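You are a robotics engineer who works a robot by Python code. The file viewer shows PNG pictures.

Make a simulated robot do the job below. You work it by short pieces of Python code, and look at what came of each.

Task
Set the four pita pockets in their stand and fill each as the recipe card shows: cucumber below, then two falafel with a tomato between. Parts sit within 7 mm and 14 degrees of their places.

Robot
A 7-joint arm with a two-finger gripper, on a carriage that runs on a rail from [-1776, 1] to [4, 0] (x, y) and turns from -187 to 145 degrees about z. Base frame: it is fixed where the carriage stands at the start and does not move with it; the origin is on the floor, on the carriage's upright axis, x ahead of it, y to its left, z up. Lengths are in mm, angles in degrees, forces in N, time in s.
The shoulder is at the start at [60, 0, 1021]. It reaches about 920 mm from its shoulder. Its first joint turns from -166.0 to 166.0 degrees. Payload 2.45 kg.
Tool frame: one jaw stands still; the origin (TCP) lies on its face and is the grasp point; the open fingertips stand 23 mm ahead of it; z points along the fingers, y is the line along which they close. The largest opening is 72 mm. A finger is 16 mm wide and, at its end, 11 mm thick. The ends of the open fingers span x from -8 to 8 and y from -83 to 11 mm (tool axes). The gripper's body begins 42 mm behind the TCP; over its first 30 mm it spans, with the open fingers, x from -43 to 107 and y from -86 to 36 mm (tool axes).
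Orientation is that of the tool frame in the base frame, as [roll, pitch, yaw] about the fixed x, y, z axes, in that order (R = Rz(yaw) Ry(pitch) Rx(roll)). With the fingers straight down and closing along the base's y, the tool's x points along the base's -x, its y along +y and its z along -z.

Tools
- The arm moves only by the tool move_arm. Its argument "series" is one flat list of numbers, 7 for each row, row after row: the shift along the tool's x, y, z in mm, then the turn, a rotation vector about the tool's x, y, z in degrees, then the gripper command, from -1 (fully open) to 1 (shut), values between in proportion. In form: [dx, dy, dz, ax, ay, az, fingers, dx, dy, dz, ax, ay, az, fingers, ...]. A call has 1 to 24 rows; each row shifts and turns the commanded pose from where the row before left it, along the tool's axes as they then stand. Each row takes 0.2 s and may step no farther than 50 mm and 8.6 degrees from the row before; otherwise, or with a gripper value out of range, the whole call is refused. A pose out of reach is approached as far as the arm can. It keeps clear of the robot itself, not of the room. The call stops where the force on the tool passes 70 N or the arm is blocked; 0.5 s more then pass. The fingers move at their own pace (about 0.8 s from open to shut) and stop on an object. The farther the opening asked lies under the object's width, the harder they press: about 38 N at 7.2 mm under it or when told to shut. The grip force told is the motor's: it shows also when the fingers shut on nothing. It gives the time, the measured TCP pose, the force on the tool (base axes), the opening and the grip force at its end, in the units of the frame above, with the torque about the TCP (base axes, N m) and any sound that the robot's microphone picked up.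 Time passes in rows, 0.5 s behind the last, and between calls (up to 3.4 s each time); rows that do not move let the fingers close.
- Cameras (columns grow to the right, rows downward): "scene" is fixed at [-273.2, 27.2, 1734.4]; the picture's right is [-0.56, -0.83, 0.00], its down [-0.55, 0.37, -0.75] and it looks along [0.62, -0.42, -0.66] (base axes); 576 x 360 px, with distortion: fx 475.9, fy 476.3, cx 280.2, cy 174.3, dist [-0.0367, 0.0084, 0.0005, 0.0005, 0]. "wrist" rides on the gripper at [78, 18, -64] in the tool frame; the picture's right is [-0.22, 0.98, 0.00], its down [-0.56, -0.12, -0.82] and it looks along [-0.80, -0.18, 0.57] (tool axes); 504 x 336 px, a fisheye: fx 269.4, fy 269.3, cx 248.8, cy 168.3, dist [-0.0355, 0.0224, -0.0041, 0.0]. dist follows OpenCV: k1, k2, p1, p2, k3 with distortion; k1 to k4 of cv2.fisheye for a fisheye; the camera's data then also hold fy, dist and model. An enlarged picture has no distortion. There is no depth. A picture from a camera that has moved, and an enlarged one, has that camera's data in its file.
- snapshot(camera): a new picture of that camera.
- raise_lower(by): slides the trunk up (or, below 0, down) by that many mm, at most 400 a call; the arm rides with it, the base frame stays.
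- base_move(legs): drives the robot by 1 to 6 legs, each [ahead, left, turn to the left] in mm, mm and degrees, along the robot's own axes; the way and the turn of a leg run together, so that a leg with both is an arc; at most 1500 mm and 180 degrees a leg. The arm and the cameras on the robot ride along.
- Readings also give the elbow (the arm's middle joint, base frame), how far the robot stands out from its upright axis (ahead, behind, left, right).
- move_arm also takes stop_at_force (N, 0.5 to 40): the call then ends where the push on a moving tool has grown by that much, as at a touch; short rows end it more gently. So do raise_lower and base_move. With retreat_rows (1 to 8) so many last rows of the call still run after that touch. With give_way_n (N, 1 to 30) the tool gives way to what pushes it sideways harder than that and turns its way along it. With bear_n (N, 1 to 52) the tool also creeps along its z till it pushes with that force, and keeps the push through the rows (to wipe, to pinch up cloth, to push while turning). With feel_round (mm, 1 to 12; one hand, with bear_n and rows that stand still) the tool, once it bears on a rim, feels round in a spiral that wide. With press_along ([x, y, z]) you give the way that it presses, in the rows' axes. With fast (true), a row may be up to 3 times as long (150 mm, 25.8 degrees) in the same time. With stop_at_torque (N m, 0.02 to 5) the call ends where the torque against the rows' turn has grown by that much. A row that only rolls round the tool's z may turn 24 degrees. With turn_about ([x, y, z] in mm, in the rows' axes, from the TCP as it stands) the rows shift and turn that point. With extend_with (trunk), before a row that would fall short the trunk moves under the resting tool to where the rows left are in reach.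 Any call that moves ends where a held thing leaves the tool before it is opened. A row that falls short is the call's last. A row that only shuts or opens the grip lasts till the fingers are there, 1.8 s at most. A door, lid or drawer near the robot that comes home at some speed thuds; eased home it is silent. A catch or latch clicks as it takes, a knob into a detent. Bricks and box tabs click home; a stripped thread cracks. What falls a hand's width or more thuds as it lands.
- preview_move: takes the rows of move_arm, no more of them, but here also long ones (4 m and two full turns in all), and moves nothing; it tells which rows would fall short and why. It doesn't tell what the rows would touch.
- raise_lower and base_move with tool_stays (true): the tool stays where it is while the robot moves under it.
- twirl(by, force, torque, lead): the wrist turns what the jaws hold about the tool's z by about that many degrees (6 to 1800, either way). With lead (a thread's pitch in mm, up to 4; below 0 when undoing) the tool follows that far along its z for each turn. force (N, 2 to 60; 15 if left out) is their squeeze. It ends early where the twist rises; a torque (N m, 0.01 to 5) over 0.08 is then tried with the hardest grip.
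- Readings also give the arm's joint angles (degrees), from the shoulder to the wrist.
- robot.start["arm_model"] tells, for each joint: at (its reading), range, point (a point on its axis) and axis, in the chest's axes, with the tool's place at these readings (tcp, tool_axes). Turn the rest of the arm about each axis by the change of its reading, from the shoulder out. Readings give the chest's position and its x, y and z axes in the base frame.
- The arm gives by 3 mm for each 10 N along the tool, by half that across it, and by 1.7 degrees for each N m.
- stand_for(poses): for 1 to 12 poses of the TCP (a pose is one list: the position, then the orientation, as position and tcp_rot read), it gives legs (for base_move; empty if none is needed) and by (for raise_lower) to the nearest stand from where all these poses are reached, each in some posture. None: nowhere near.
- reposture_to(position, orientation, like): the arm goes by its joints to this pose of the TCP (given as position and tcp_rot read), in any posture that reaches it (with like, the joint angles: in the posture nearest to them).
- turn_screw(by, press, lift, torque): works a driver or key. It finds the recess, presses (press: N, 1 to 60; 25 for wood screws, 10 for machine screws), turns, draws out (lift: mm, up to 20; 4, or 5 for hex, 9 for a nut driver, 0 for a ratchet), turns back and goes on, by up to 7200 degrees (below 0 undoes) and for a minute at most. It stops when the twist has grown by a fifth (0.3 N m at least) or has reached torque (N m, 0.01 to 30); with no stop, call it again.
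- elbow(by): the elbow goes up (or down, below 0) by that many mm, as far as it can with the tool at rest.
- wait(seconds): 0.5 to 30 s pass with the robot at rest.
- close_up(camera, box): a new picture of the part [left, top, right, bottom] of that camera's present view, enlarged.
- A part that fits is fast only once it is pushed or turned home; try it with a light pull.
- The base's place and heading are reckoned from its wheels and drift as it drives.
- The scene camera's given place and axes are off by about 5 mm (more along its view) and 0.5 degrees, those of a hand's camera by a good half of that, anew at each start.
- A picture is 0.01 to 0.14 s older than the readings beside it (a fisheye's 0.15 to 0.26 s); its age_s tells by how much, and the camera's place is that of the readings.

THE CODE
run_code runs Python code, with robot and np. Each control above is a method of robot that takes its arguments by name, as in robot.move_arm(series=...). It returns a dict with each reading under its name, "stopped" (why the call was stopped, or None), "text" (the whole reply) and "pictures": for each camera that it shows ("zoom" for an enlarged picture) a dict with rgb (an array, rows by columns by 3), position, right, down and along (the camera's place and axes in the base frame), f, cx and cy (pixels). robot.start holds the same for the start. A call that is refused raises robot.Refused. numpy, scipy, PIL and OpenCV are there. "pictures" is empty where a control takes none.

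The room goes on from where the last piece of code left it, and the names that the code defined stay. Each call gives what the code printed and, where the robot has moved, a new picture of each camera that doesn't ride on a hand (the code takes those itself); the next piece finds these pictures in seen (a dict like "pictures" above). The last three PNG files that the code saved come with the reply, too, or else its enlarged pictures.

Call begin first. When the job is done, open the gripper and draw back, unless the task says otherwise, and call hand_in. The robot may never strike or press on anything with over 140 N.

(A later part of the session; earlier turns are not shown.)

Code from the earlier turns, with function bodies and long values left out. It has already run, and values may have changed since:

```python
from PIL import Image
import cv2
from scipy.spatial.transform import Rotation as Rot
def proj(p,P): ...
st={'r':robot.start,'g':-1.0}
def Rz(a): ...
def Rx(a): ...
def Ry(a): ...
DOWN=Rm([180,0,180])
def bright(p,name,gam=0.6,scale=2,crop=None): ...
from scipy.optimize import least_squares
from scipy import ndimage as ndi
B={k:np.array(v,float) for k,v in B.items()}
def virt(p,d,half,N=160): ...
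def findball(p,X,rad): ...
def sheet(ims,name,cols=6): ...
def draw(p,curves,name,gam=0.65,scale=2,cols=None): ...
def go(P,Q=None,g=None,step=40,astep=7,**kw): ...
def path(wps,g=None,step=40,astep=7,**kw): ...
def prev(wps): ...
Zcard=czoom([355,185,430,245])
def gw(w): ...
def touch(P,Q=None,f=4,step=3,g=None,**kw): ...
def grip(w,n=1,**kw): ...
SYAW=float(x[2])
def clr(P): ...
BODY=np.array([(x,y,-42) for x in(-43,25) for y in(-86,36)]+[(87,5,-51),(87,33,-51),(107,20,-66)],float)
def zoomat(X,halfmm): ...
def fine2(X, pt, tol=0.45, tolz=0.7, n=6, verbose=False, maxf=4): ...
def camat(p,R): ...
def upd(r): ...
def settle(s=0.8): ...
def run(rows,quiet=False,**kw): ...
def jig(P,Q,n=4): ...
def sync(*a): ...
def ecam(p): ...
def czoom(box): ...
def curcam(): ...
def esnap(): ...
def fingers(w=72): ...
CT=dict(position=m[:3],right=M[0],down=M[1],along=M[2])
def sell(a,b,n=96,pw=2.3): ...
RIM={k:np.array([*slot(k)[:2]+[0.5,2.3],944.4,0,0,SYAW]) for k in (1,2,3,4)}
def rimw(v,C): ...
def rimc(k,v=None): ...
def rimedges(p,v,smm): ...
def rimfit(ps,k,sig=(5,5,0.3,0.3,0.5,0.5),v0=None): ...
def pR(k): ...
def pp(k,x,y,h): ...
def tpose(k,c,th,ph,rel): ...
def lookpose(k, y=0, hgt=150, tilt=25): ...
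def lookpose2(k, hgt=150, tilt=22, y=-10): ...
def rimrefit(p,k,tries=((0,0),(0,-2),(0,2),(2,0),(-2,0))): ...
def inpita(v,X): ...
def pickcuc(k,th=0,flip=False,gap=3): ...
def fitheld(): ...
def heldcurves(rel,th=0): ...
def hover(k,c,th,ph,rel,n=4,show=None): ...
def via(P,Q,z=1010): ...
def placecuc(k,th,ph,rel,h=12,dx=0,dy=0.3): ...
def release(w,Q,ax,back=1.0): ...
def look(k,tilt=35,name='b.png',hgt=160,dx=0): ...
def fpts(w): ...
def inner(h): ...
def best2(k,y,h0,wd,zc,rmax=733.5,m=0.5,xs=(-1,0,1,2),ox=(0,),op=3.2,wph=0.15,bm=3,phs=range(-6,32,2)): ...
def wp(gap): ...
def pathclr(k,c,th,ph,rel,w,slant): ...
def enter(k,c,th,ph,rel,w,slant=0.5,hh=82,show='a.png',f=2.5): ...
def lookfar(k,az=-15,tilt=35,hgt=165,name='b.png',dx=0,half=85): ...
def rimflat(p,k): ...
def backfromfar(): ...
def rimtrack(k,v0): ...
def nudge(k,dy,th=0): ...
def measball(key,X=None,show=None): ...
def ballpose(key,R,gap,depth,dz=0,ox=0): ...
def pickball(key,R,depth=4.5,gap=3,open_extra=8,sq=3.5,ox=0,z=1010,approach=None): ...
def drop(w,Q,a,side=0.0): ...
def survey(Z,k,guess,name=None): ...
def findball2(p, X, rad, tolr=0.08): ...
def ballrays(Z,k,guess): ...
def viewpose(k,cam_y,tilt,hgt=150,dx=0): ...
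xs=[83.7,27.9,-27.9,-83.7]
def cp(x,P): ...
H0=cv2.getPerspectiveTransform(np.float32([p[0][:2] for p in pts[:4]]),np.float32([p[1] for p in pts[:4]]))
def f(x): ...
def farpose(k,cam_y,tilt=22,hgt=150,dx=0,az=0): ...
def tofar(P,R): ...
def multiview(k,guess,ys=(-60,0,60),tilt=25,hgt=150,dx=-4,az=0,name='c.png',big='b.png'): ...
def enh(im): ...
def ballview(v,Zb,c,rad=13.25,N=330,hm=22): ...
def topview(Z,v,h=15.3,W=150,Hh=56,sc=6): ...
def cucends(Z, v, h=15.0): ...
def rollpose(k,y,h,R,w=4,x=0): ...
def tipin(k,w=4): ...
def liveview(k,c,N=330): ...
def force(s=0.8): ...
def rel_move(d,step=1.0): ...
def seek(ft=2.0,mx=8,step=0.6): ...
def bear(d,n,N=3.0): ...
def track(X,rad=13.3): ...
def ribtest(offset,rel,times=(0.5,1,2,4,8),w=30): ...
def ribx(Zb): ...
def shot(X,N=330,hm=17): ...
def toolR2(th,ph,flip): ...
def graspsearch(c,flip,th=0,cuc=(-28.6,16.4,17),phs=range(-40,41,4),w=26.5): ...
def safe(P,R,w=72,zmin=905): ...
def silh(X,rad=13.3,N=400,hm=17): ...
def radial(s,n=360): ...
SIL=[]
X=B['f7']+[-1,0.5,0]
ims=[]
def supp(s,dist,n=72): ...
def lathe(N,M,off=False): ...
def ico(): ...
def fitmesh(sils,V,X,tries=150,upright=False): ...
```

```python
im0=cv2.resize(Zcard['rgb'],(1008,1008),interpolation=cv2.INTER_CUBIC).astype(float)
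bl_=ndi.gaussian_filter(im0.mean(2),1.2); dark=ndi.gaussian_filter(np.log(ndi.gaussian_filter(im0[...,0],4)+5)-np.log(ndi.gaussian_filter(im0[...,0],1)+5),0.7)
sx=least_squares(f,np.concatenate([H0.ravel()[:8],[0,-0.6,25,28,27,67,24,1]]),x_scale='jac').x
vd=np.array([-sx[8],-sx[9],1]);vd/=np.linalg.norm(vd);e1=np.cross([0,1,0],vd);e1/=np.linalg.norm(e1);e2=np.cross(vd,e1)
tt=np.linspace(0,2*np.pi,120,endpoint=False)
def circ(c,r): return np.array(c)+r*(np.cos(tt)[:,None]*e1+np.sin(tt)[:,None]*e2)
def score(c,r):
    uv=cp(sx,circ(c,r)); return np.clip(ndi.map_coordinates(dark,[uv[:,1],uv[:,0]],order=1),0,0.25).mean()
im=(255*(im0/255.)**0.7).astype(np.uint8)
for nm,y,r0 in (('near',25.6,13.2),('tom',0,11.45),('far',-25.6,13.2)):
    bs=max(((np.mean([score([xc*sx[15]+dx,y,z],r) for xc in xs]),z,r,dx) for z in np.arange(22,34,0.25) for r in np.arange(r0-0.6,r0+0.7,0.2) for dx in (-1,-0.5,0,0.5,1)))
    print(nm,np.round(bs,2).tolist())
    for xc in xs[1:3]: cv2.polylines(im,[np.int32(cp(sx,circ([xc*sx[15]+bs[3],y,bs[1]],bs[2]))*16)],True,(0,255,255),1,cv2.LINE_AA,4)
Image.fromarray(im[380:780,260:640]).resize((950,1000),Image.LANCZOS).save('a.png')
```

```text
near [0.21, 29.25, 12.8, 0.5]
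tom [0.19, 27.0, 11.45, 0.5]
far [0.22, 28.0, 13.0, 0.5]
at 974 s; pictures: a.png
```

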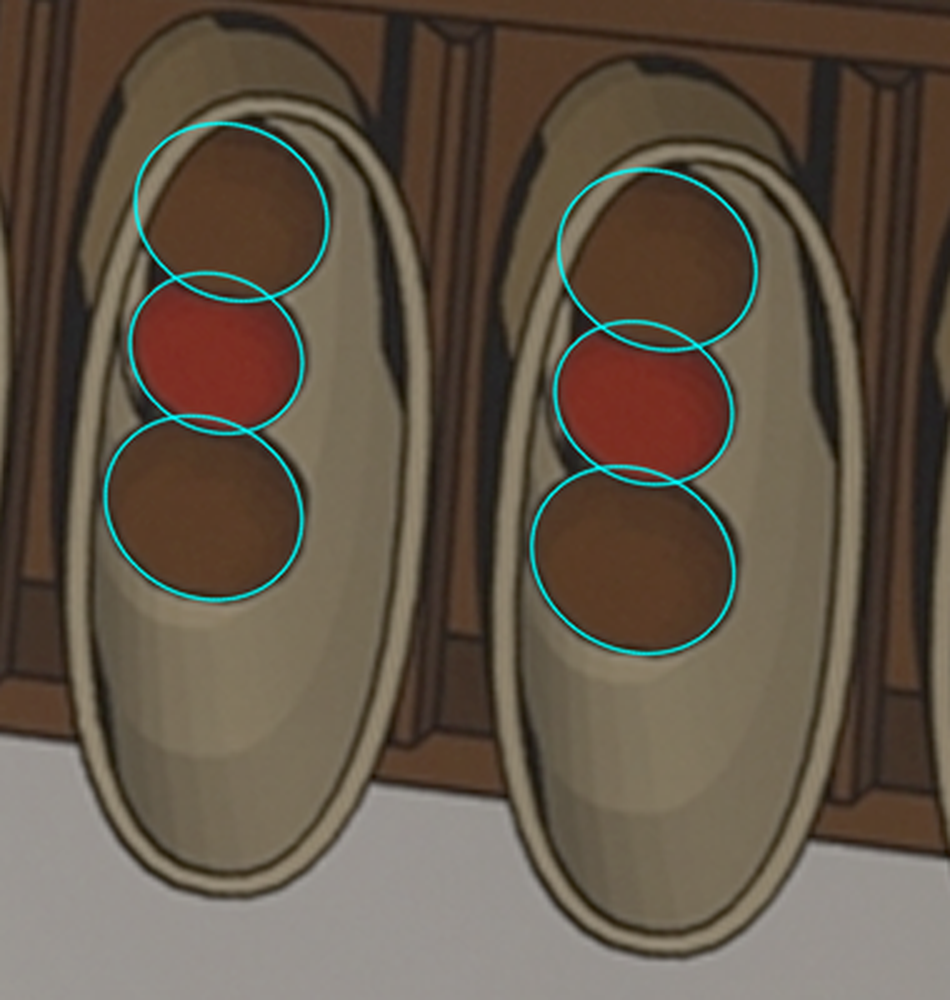

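```python
go([300,-440,1020],Rz(-45)@DOWN,quiet=True); grip(28,2,quiet=True)
relg=np.array([0,-13.8,25.3])
r,Pf,Q,a=enter(1,(0,29.3,23.3),0,-12,relg,28,slant=1.0,hh=84,f=3)
Pf,Q=tpose(1,(0,29.3,19.8),0,-12,relg)
for i in range(6):
    F=force(0.7); print(F,inpita(RIM[1],st['cmd'][0]+Q@relg))
    if np.linalg.norm(F)>0.9 or i==5: break
    rel_move(Q[:,2]*0.8)
r=grip(20.5,3)
rel_move(a*5,1.5); print(force(),st['r']['width']); rel_move(a*65,8); r=settle(); print(r['width'],r['grasp_force'])
W=esnap(); draw(W,rimc(1),'b.png',0.6)
```

```text
clear [ 1.2  3.1  4.9  7.1  8.9 11.5 15.2]
rim 1 [ 557.5 -485.4  945.8   -0.2    1.6    2. ] 152 0.15 moved [ 0.5 -1.4  0.2]
cmd [ 555.7 -447.9  932.7] read [556.6, -447.8, 931.7] F [-0.4, -0.3, 0.0] M [-0.02, -0.03, 0.0] w 28.5 gf 0.0 q4 56.5
[-0.4 -0.1 -0. ] [ 0.6 29.4 23.3]
[0.1 0.4 0.4] [ 0.6 29.5 22.6]
[-0.1  0.6  1.3] [ 0.6 29.7 21.8]
cmd [ 555.7 -447.6  931.2] read [556.3, -448.1, 930.6] F [-0.3, -0.4, 0.6] M [0.0, -0.01, -0.02] w 24.4 gf 18.2 q4 56.5
[-0.2  0.3 -0.1] 24.4
24.4 18.6
at 1000 s; pictures: scene, a.png, b.png
```

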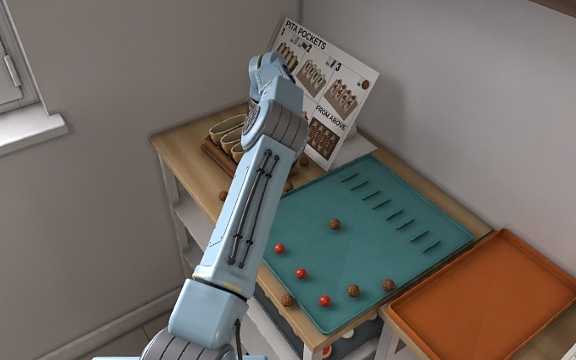

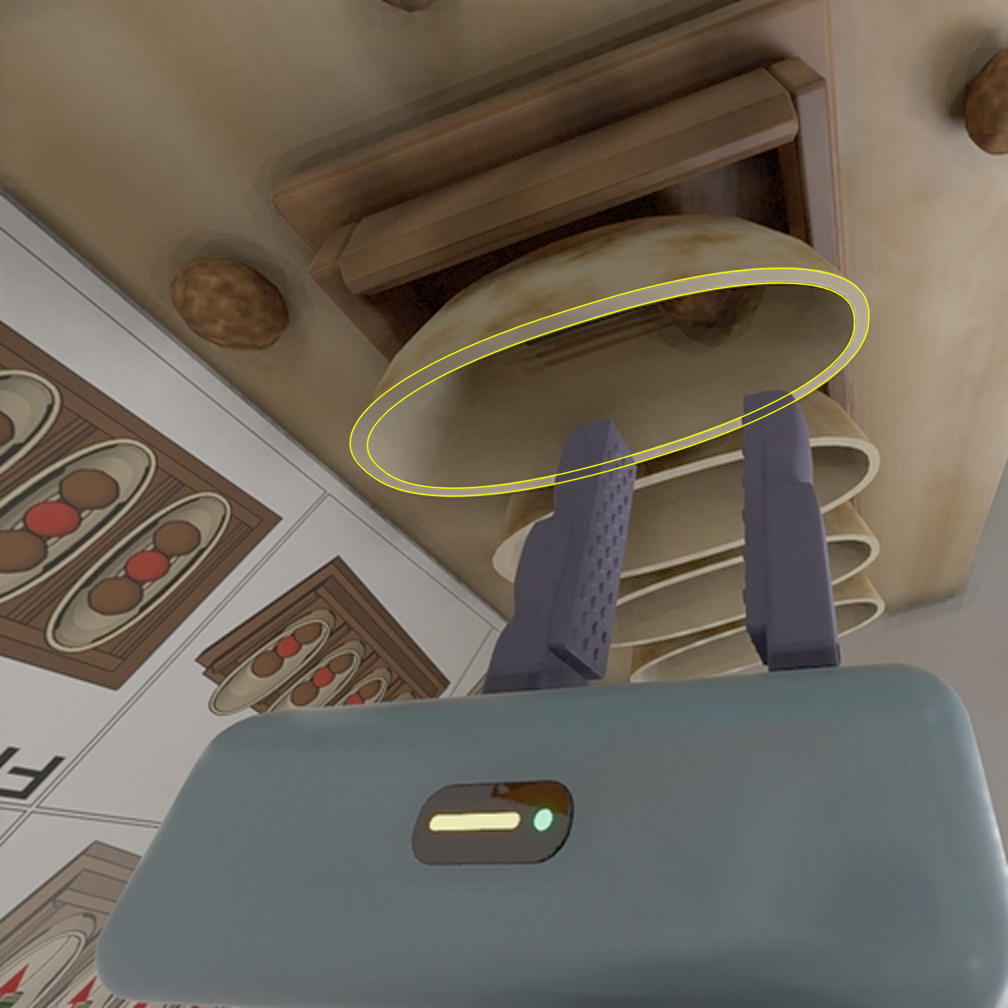

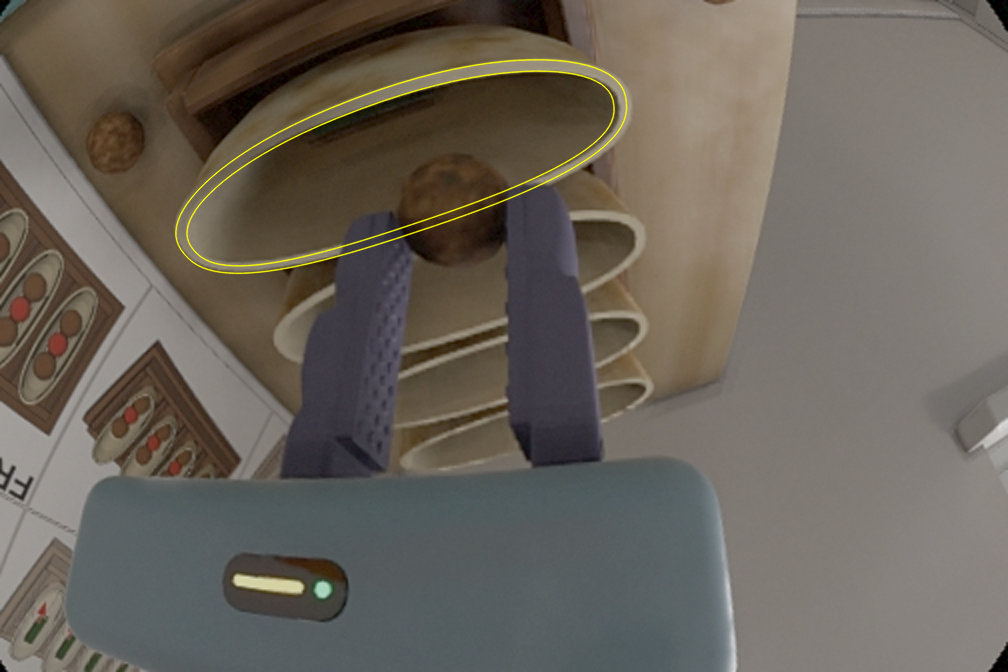

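```python
import inspect
r=robot.snapshot(camera='scene'); S=r['pictures']['scene']
Image.fromarray(S['rgb']).resize((1152,720),Image.BICUBIC).save('a.png')
W=esnap(); Image.fromarray(W['rgb']).resize((1008,672),Image.BICUBIC).save('b.png')
p,Rr=st['cmd']; X0=p+Rr@np.array([0,-12.8,25]); Z=zoomat(X0,36); D,ar,q,vis=findball(Z,X0,13.3)
o=Rr.T@(Z['position']-p); d=Rr.T@D; Xr=o+d*13.3/np.sin(np.arctan(ar)); Xx=o+d*(0-o[0])/d[0]
print(Xr,Xx,q)
Image.fromarray(vis).resize((600,600)).save('c.png')
print(B)
```

```text
[ -0.9 -13.3  27.8] [  0.  -12.9  26.7] 0.7638888888888888
{'f1': array([ 543.7, -344.8,  872.8]), 'f2': array([ 478.6, -501.5,  872.5]), 'f3': array([ 540. , -597.4,  872.5]), 'f4': array([ 301.3, -519.1,  877.5]), 'f5': array([ 277.7, -529.9,  877.8]), 'f6': array([ 193.1, -303.4,  873.6]), 'f7': array([ 132.8, -431.2,  877.9]), 'f8': array([ 101.8, -503. ,  878. ]), 't1': array([ 400.6, -365.6,  875.9]), 't2': array([ 316.1, -365.9,  875.9]), 't3': array([ 231.2, -366.1,  876.1]), 't4': array([ 146.8, -366.5,  876.1])}
at 1000 s; pictures: a.png, b.png, c.png
```

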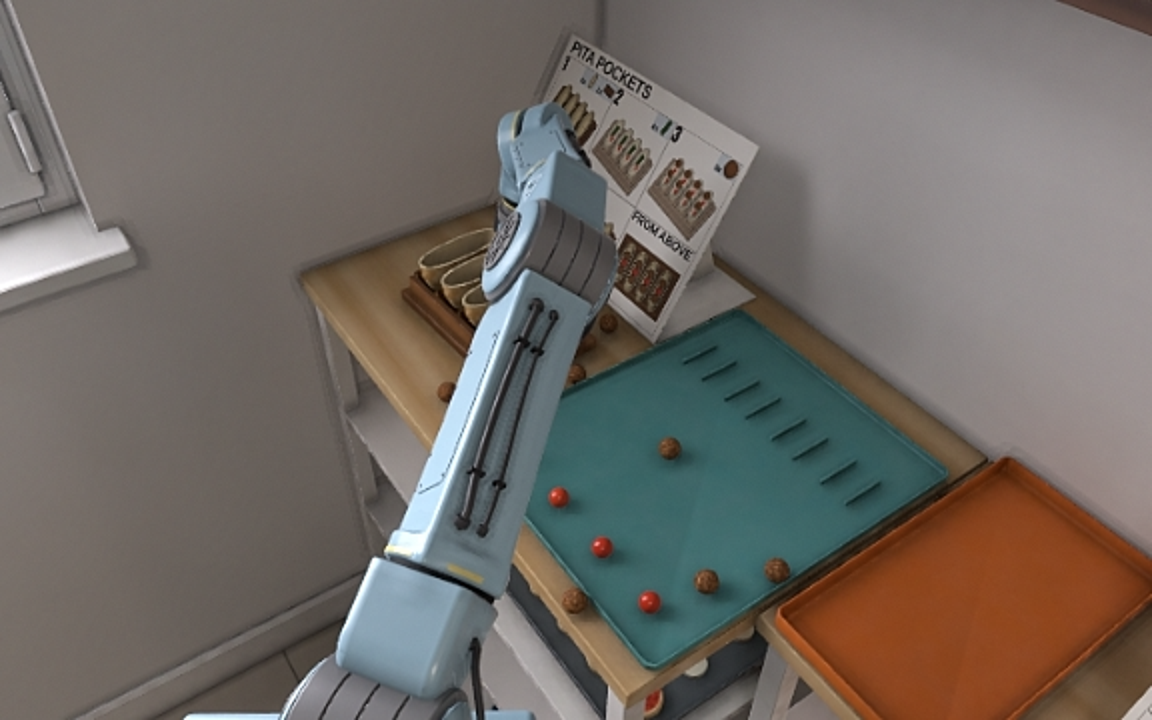

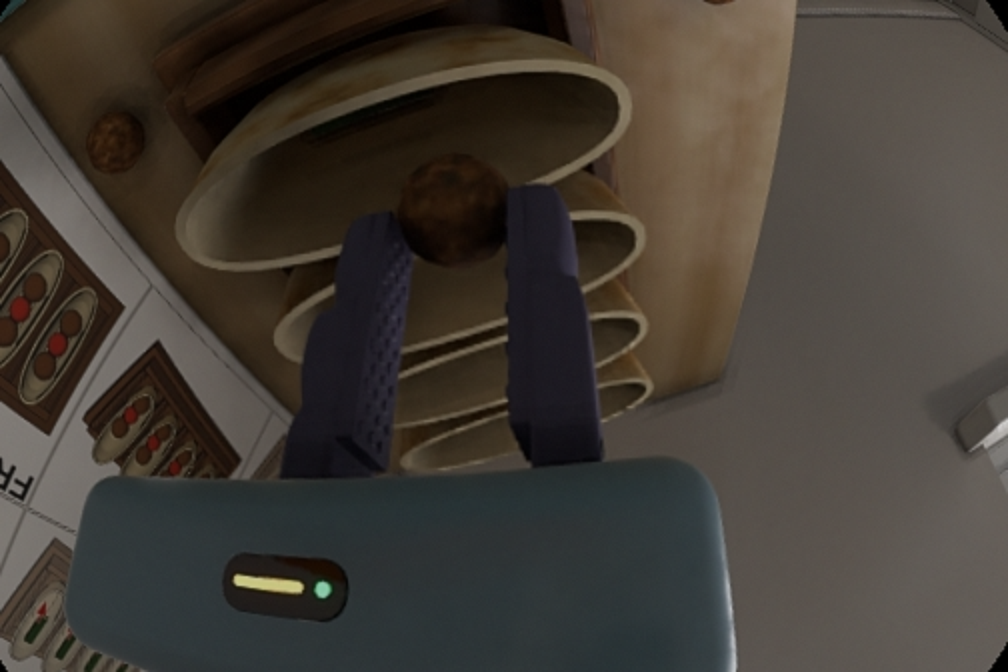

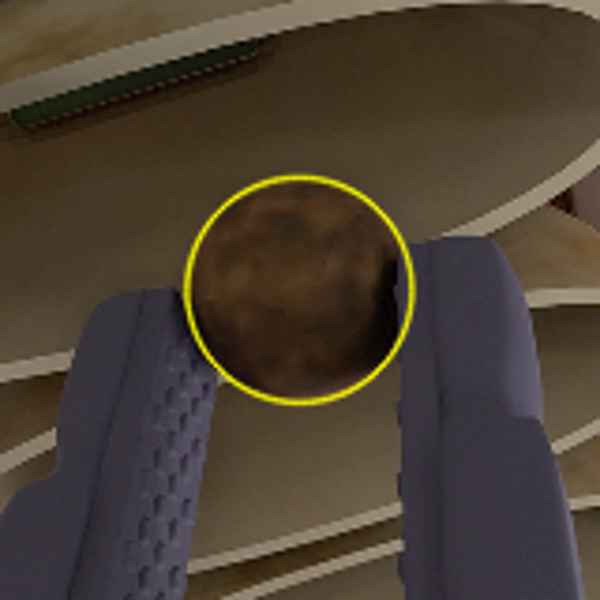

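```python
rel=np.array([-0.3,-13,27.0])
c,Rc=st['cmd']
T=np.array([235,-500,877.6]); P=T-DOWN@rel
wps=[([c[0]-60,c[1]-10,1000],Rc),([400,-490,985],DOWN),(P+[0,0,40],DOWN),(P+[0,0,8],DOWN)]
print(prev(wps))
r=path(wps,step=15,astep=3); settle(0.5)
r=touch(P+[0,0,-2],DOWN,f=2.5,step=1.5)
print(st['cmd'][0]+DOWN@rel)
W=esnap(); Image.fromarray(W['rgb']).resize((1008,672),Image.BICUBIC).save('b.png')
```

```text
every row is in reach
cmd [ 234.7 -487.   912.6] read [235.4, -488.1, 912.8] F [-0.9, -0.7, -0.8] M [0.01, 0.03, -0.01] w 24.4 gf 18.3 q4 109.1
!! stopped in row 7: the force on the tool changed by as much as was asked; th
cmd [ 234.7 -487.   902.7] read [234.6, -487.3, 902.7] F [-0.3, -0.3, 0.0] M [0.0, 0.01, 0.0] w 24.4 gf 18.6 q4 109.1
[ 235.  -500.   875.7]
at 1009 s; pictures: scene, b.png
```

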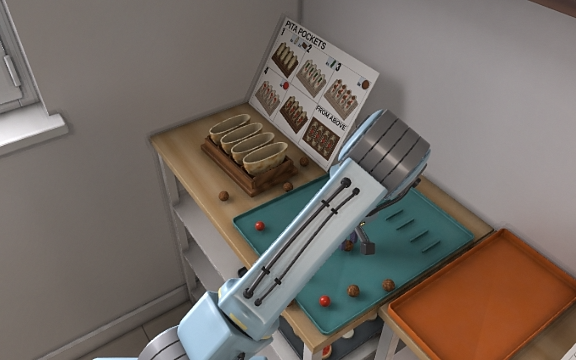

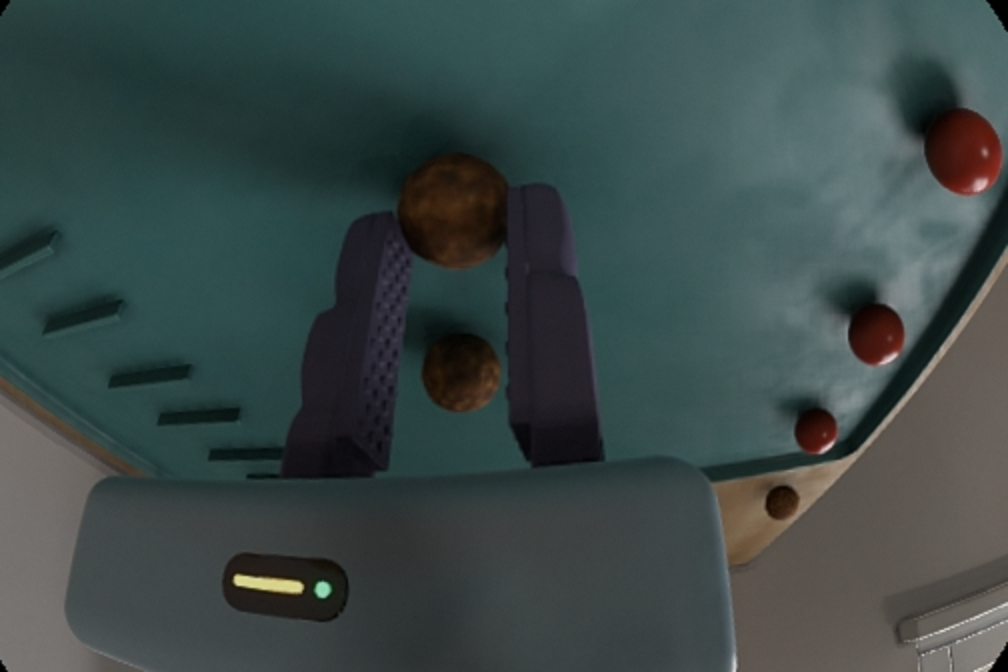

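```python
r=grip(30,4); robot.wait(seconds=1.0)
c=st['cmd'][0].copy()
go(c+[0,1,3],DOWN,step=2,quiet=True); go(c+[0,1,20],DOWN,step=6,quiet=True); settle(1.0)
B['f5']=np.array([235,-500,877.7])
for i in range(2):
    Xz,Xr,q=measball('f5',show='b.png'); print(Xz,Xr,q); robot.wait(seconds=2)
B['f5']=Xz
```

```text
cmd [ 234.7 -487.   902.7] read [234.6, -487.3, 902.7] F [-0.1, 0.0, -0.1] M [0.0, -0.03, -0.02] w 30.3 gf 0.0 q4 109.1
[ 231.4 -500.   877.7] [ 232.2 -500.3  876.5] 1.0
[ 231.3 -500.   877.7] [ 232.2 -500.3  876.5] 1.0
at 1018 s; pictures: scene, b.png
```

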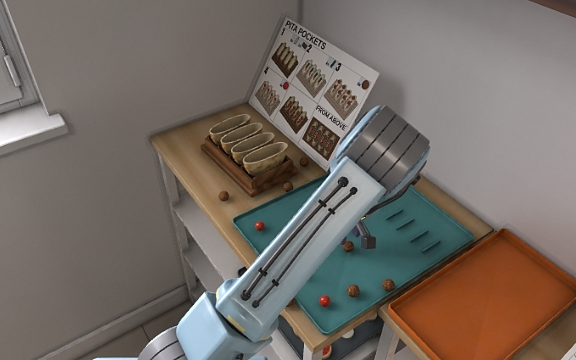

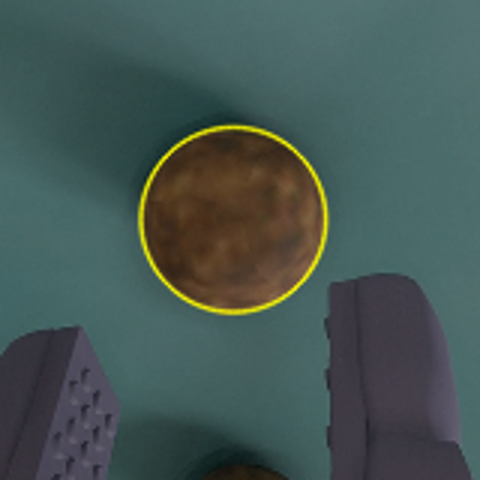

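```python
hs=np.array([4,6,8,10,12,14,16,18,20,24,28,32,40,50,64.]); a,b=inner(hs); print(np.c_[hs,a,b])
```

```text
[[ 4.  33.9 11.1]
 [ 6.  36.  11.9]
 [ 8.  38.2 12.6]
 [10.  40.3 13.4]
 [12.  42.1 14. ]
 [14.  44.  14.6]
 [16.  45.6 15.2]
 [18.  47.3 15.8]
 [20.  49.  16.3]
 [24.  52.4 17.5]
 [28.  55.1 18.4]
 [32.  57.2 19.1]
 [40.  60.3 20.1]
 [50.  62.4 20.7]
 [64.  64.5 21.3]]
at 1018 s; pictures: none, as the robot has not moved
```

```python
go([240,-486,1020],DOWN,step=30,quiet=True); go([480,-450,1040],Rz(40)@DOWN,g=-1,quiet=True)
def cuclook(k,tilt=35,hgt=160,name=None):
    P,Q=lookpose2(k,tilt=tilt,hgt=hgt,y=-20); assert safe(P,Q,zmin=960)
    Z=look(k,tilt,name='tmp.png',hgt=hgt); v,n,e=rimflat(Z,k); Z2=zoomat(pp(k,0,0,15),50)
    ce=cucends(Z2,v); print(k,'rim',v,n,round(e,2),'cuc ends',ce,'mid %.1f len %.1f'%(ce.mean(),ce[1]-ce[0]))
    return v,Z,Z2
ims=[]
for k in (1,2,3):
    v,Z,Z2=cuclook(k); ims.append(topview(Z,v))
Image.fromarray(np.vstack(ims)).save('a.png')
```

```text
1 rim [ 557.4 -482.2  945.1    0.    -0.     0.6] 142 0.16 cuc ends [-27.9  15.8] mid -6.0 len 43.7
2 rim [ 612.1 -476.8  945.5    0.    -0.     2.3] 144 0.17 cuc ends [-19.4  24.2] mid 2.4 len 43.6
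3 rim [ 666.4 -474.1  945.6    0.    -0.     4.2] 144 0.17 cuc ends [-20.   23.9] mid 1.9 len 43.9
at 1036 s; pictures: scene, tmp.png, a.png
```

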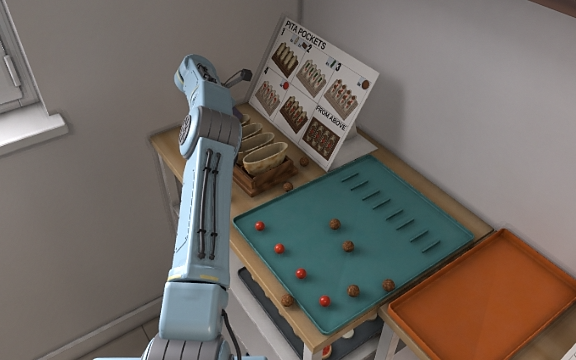

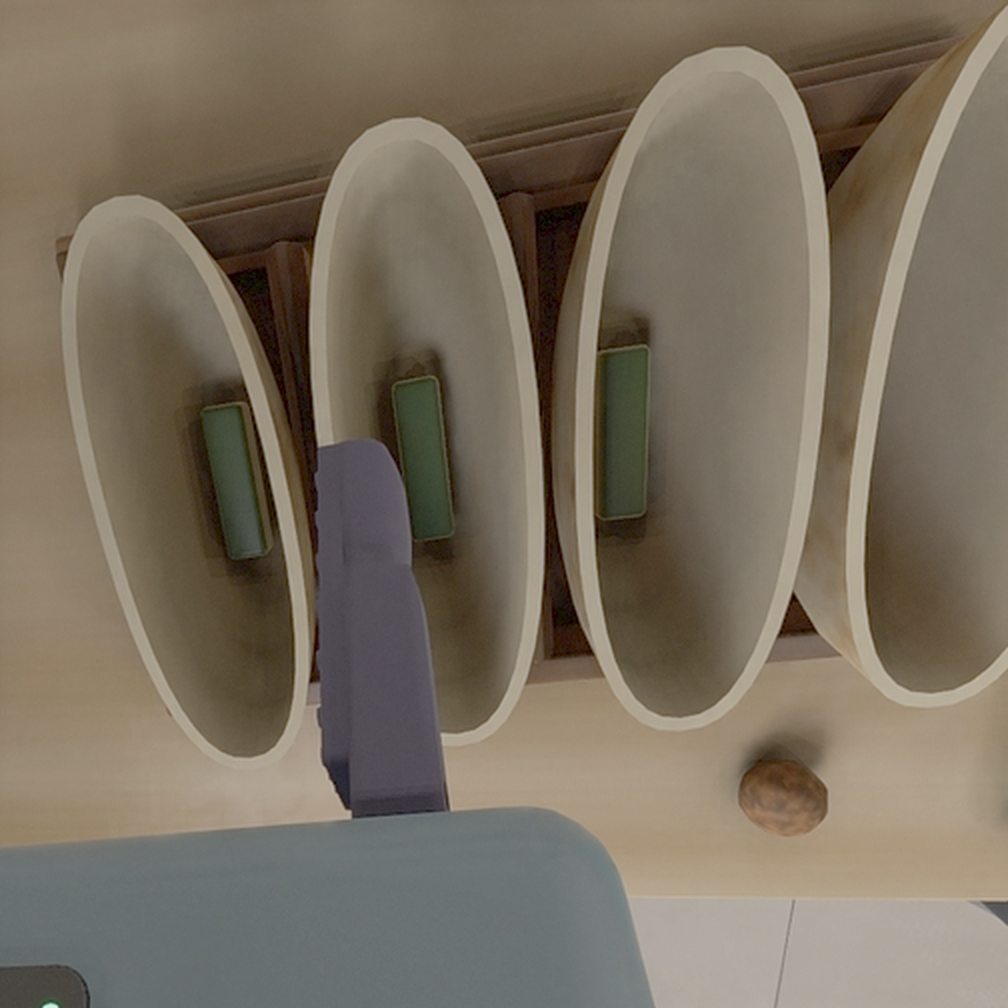

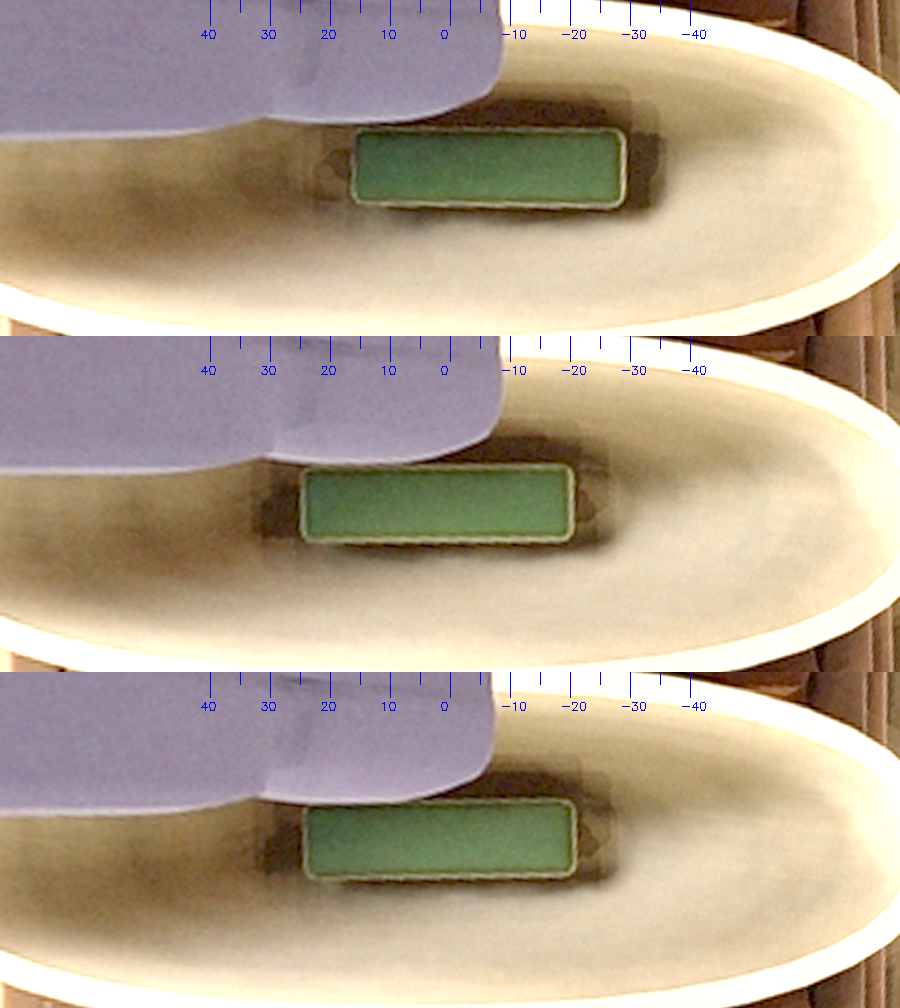

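```python
go([560,-450,1040],Rz(40)@DOWN,quiet=True); go([560,-460,1015],pR(1)@DOWN,g=gw(53),quiet=True); r=settle(0.8); print(r['width'])
RIM[1][5]=1.2
r,Pf,Q,a=enter(1,(0,23.0,14.5),0,0,[0,0,23],53,slant=0,hh=76)
print(r['stopped'],inpita(RIM[1],st['cmd'][0]+Q@[0,0,23]),force())
```

```text
52.9
clear [ 0.4  2.7  5.1  7.9  9.5 10.5 11.1]
rim 1 [ 557.2 -483.   946.4    0.     1.5    1.1] 150 0.11 moved [-0.3  2.3  0.5]
cmd [ 556.2 -460.1  919.9] read [555.9, -460.5, 919.4] F [-0.3, -0.1, -0.7] M [-0.02, 0.01, -0.01] w 52.9 gf 0.1 q4 63.8
None [ 0.6 23.  14.5] [-0.2 -0.1  0.1]
at 1055 s; pictures: scene, a.png
```

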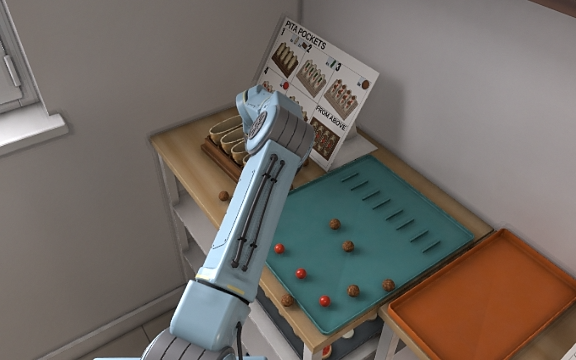

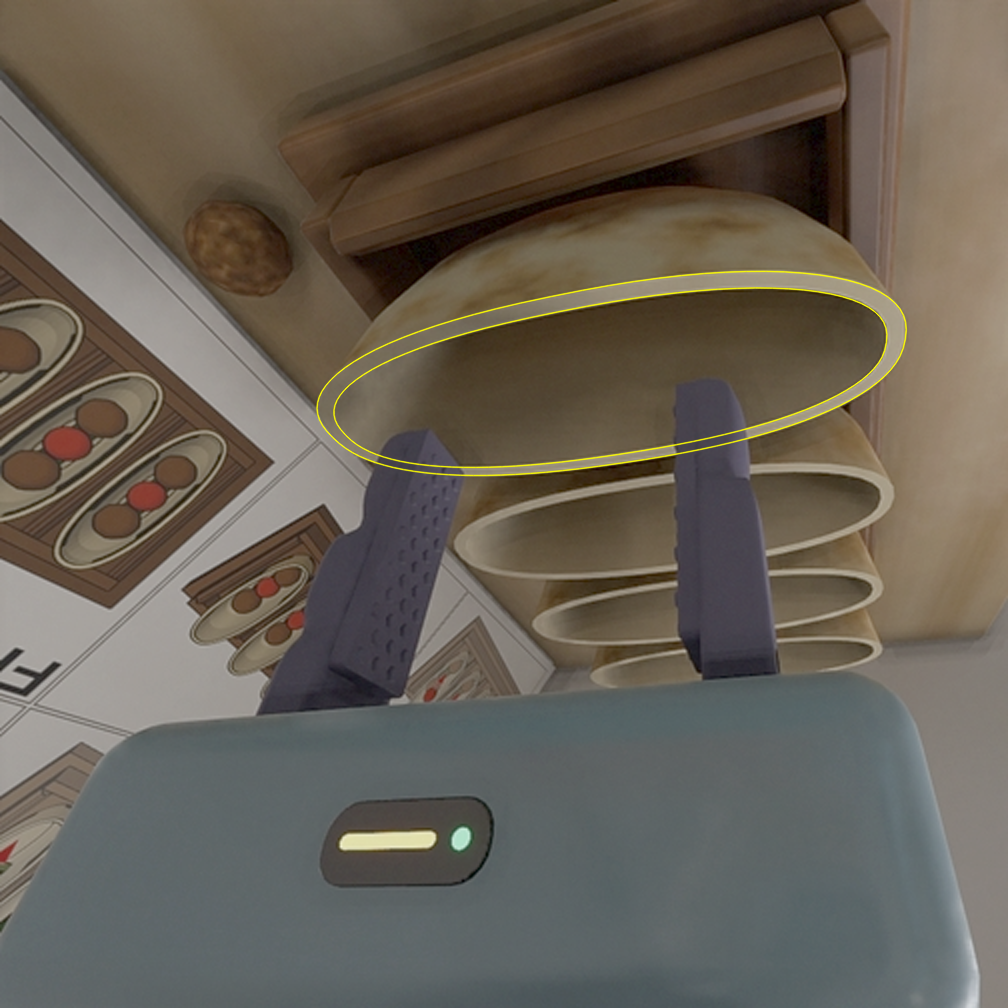

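```python
Y1=pR(1)[:,1]
go(Pf+[0,0,-0.7],Q,quiet=True); print(force())
r=grip(48.7,3); print(force()); w=robot.wait(seconds=0.5)['width']
go(Pf+[0,0,-1.7],Q,quiet=True); print(force())
dy=-22.6-(23.0-w); print(w,dy)
go(Pf+[0,0,-1.7]+Y1*dy,Q,step=0.7,quiet=True); print(force())
go(Pf+[0,0,-1.7]+Y1*(dy-1.5),Q,step=1,quiet=True)
go(Pf+[0,0,5]+Y1*(dy-1.5),Q,step=3,quiet=True); go(Pf+[0,0,90],Q,step=15,quiet=True); settle(0.5)
go([560,-450,1040],Rz(40)@DOWN,g=-1,quiet=True)
v,Z,Z2=cuclook(1); Image.fromarray(topview(Z,v)).save('a.png')
```

```text
[0.1 0.2 0.3]
cmd [ 556.2 -460.1  919.2] read [556.3, -459.8, 919.4] F [0.1, 0.3, 0.5] M [0.03, -0.01, 0.03] w 48.7 gf 0.1 q4 63.9
[ 0.2  0.  -0.1]
[-0.2  0.1  0.2]
48.7 3.1000000000000014
[-0.1 -0.   0.2]
1 rim [ 557.2 -483.   946.     0.    -0.     1. ] 146 0.16 cuc ends [-21.7  21.7] mid 0.0 len 43.4
at 1072 s; pictures: scene, tmp.png, a.png
```

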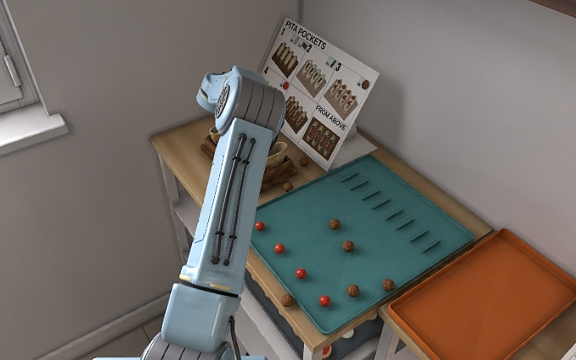

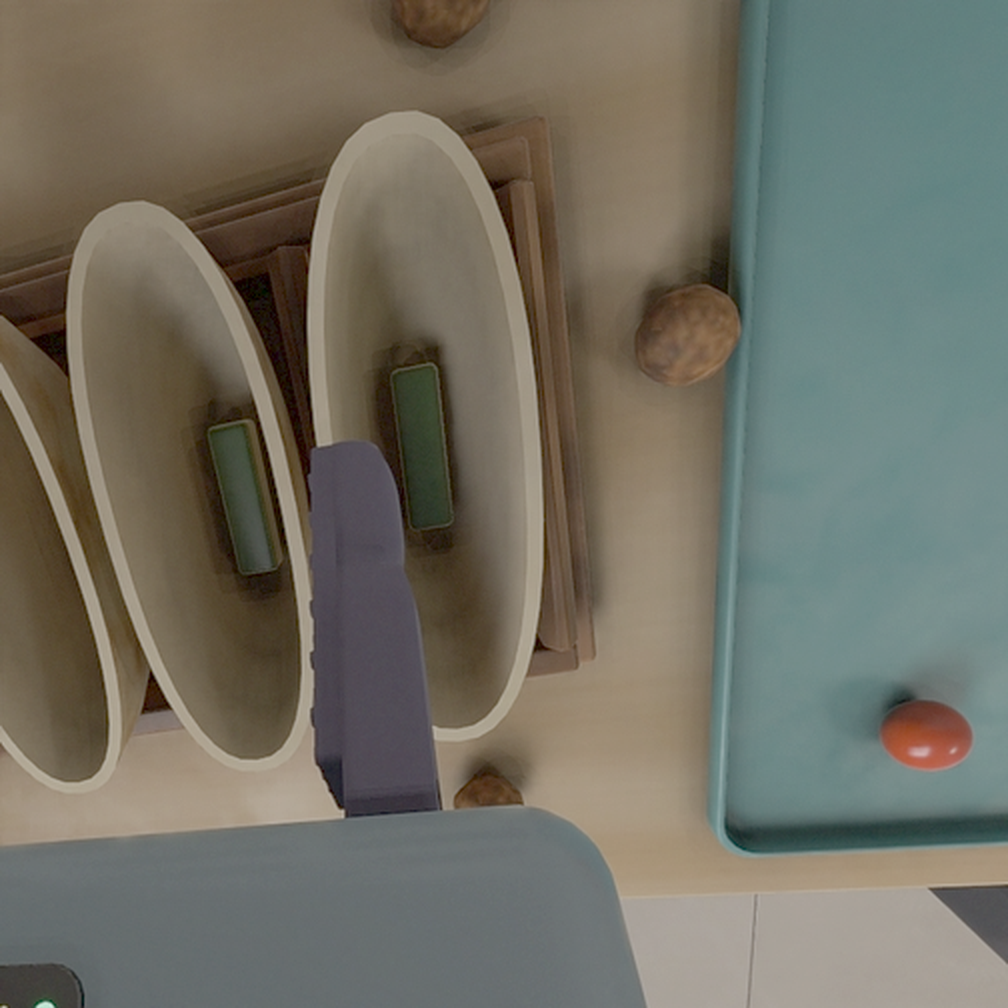

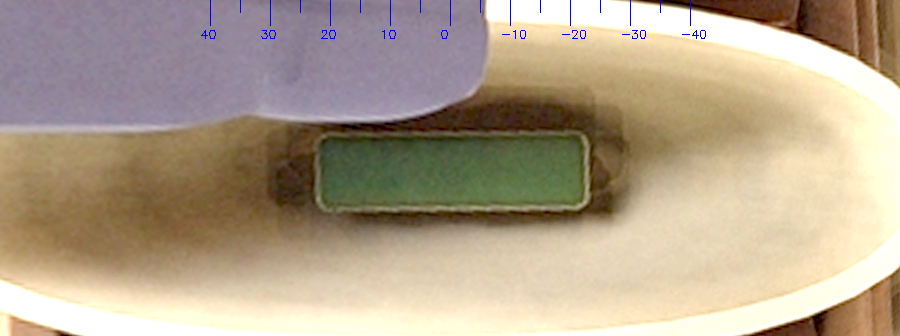

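```python
def slidecuc(k,y0,y1,w,th=0,ph=0,h=13.2,dx=0):
    # fixed finger's face goes from y0 to y1 (pita frame)
    go([560,-450,1040],Rz(40)@DOWN,g=gw(w),quiet=True); go([560,-460,1020],pR(k)@DOWN,quiet=True); r=settle(0.6); print(r['width'])
    r,Pf,Q,a=enter(k,(dx,y0,h),th,ph,[0,0,23],w,slant=0.7,hh=76,show=None)
    Y=pR(k)[:,1]; F=force(); print(F)
    if not r['stopped'] and np.linalg.norm(F)<1.5:
        go(Pf+Y*(y1-y0),Q,step=0.7,quiet=True); print(force())
        go(Pf+Y*(y1-y0)*0.6,Q,step=1,quiet=True)
    c=st['cmd'][0].copy()
    go(c+a*6,Q,step=3,quiet=True); go(c+a*90,Q,step=15,quiet=True); settle(0.5)
    go([560,-450,1040],Rz(40)@DOWN,g=-1,quiet=True)
slidecuc(2,26.5,22.6,49.5)
v,Z,Z2=cuclook(2); Image.fromarray(topview(Z,v)).save('a.png')
for k in (3,4):
    print(k,best2(k,0,13.3,45,23,op=4.5,m=0.0,bm=1.5,phs=range(-4,9,2)))
```

```text
50.1
clear [ 1.3  3.5  5.7  8.7 10.4 11.3 12. ]
rim 2 [ 611.5 -479.2  946.    -0.2    1.5    2.3] 159 0.11 moved [ 0.2 -0.   0.4]
cmd [ 609.8 -452.8  918.2] read [609.4, -451.9, 917.3] F [0.3, 0.1, 0.2] M [0.03, 0.04, 0.01] w 50.1 gf 0.1 q4 48.4
[ 0.2  0.1 -0.1]
[ 0.1 -0.1  0. ]
2 rim [ 612.1 -479.5  945.4    0.    -0.     2.3] 145 0.16 cuc ends [-21.9  21.7] mid -0.1 len 43.6
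3 (np.float64(0.12), np.float64(0.0), 4, 0, 0, 0, np.float64(733.0563570912785))
4 (np.float64(16.28336932142148), np.float64(13.663369321421477), 14, 8, 2, 0, np.float64(732.968016697898))
at 1104 s; pictures: scene, tmp.png, a.png
```

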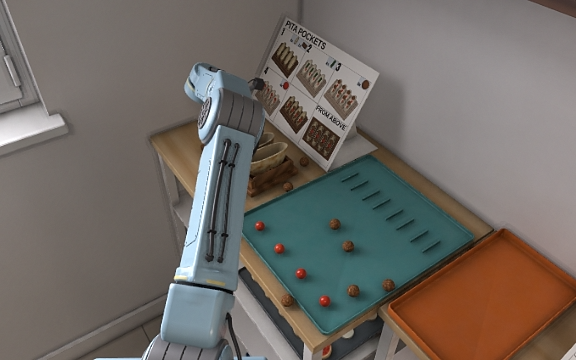

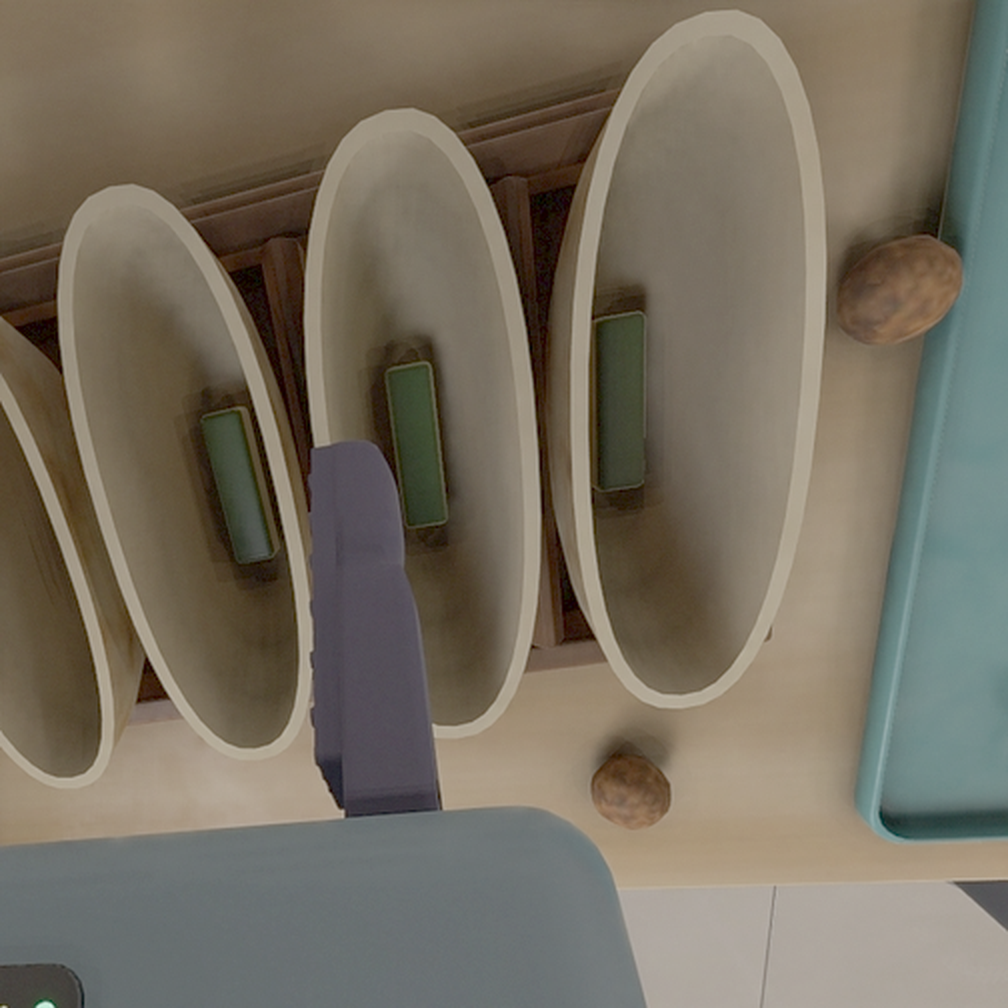

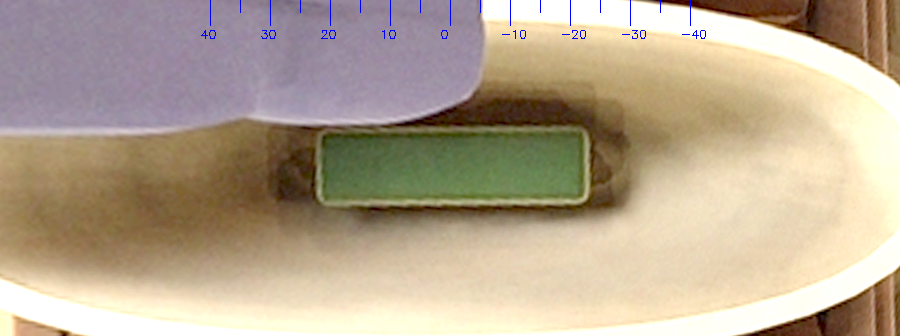

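```python
slidecuc(3,26.2,22.6,49.2,th=5,h=13.4,dx=0.3)
v,Z,Z2=cuclook(3); Image.fromarray(topview(Z,v)).save('a.png')
```

```text
48.6
clear [1.5 3.4 5.3 6.3 7.  7.5 8. ]
rim 3 [ 666.8 -476.5  946.5   -0.4    1.2    4.3] 158 0.14 moved [ 1.1 -0.4  0.3]
cmd [ 662.7 -450.7  918.7] read [662.9, -451.5, 919.2] F [0.6, -0.8, 0.4] M [0.01, 0.02, 0.01] w 48.6 gf 0.1 q4 26.1
[ 0.1 -0.1 -0. ]
[-0.1 -0.3 -0.1]
3 rim [ 666.7 -476.   944.3    0.    -0.     4.4] 148 0.17 cuc ends [-22.7  21. ] mid -0.8 len 43.7
at 1136 s; pictures: scene, tmp.png, a.png
```

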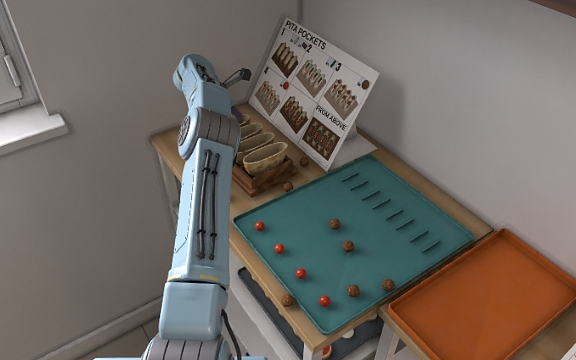

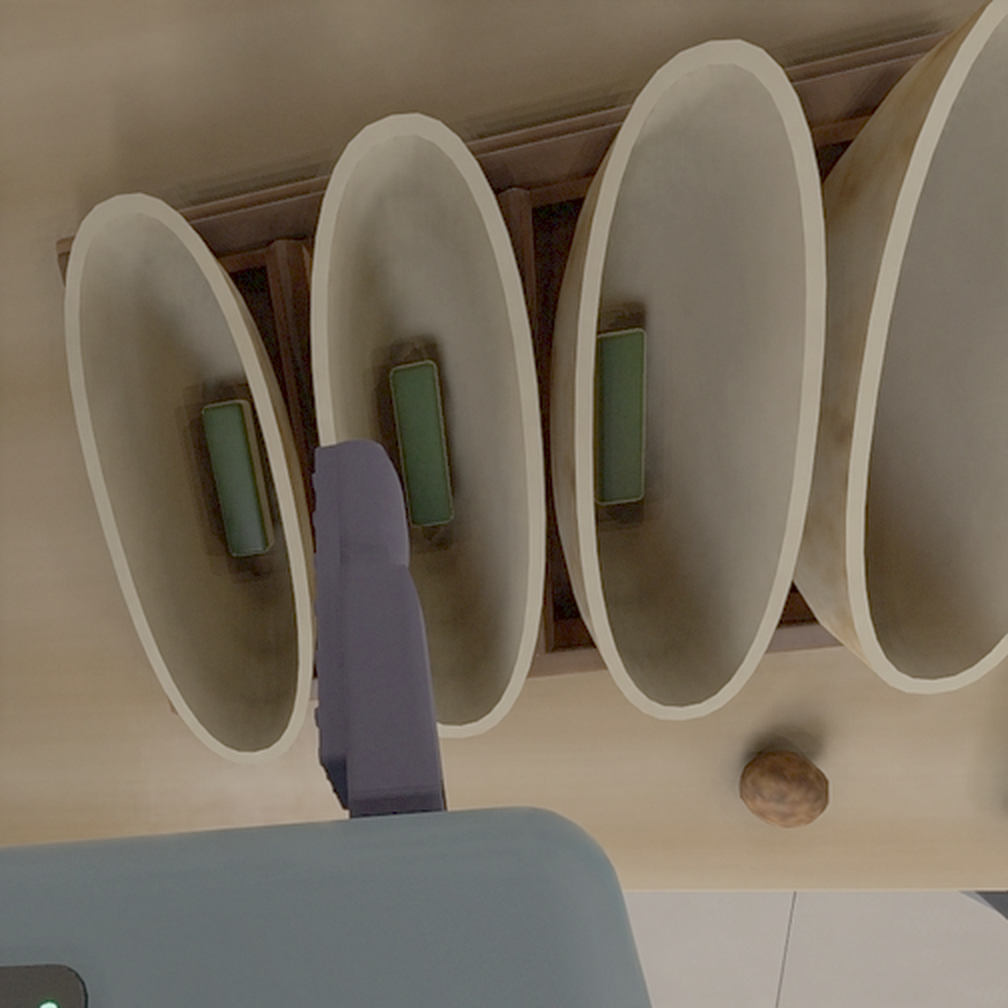

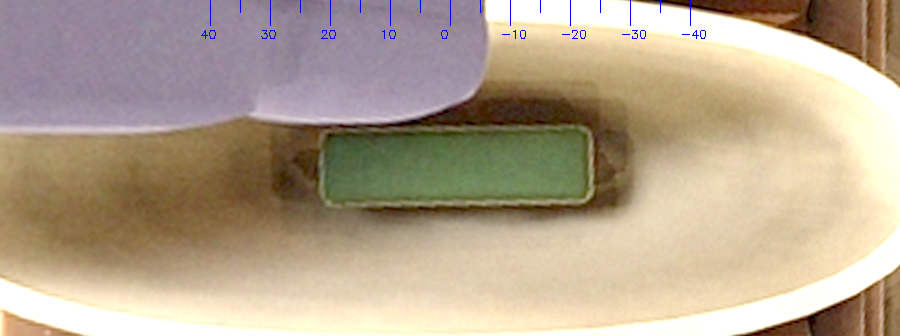

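```python
print(SYAW)
def ortho(Z,c,yaw,z,W=220,Hh=170,sc=5):
    ys=np.linspace(W/2,-W/2,int(W*sc)); xs_=np.linspace(Hh/2,-Hh/2,int(Hh*sc)); Y,X=np.meshgrid(ys,xs_)
    P=np.stack([X,Y,0*X],-1).reshape(-1,3)@Rz(yaw).T+[c[0],c[1],z]
    uv=proj(Z,P).reshape(*X.shape,2).astype(np.float32)
    im=cv2.remap(Z['rgb'],uv[...,0],uv[...,1],cv2.INTER_CUBIC)
    im=(255*np.clip(im/max(np.percentile(im,90),1),0,1)**0.6).astype(np.uint8)
    for y in range(-100,101,5):
        u=int(round((W/2-y)*sc)); cv2.line(im,(u,0),(u,25 if y%10==0 else 12),(0,0,255),1)
        if y%10==0: cv2.putText(im,str(y),(u-10,38),0,0.4,(0,0,255))
    return im
P,Q=lookpose2(2,tilt=25,hgt=170,y=0); print(safe(P,Q,zmin=960),prev([(P,Q)]))
go(P,Q,quiet=True); settle(0.5); jig(P,Q,3)
Z=zoomat(pp(2,0,0,30),125); vs={}
for k in (1,2,3,4):
    vs[k],n,e=rimflat(Z,k); print(k,vs[k],n,e)
Image.fromarray(ortho(Z,vs[2],SYAW,882)).save('a.png'); bright(Z,'b.png',0.5)
```

```text
3.674216723163435
True every row is in reach
1 [ 556.5 -481.3  940.9    0.    -0.     1.3] 115 0.11906875095329272
2 [ 612.1 -477.3  942.9   -0.    -0.     2.5] 112 0.19075718190224225
3 [ 666.9 -474.3  943.8   -0.     0.     4.4] 145 0.17047007337435102
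4 [ 722.6 -468.4  944.4   -0.     0.     5.4] 127 0.14304154931266616
at 1141 s; pictures: scene, a.png, b.png
```

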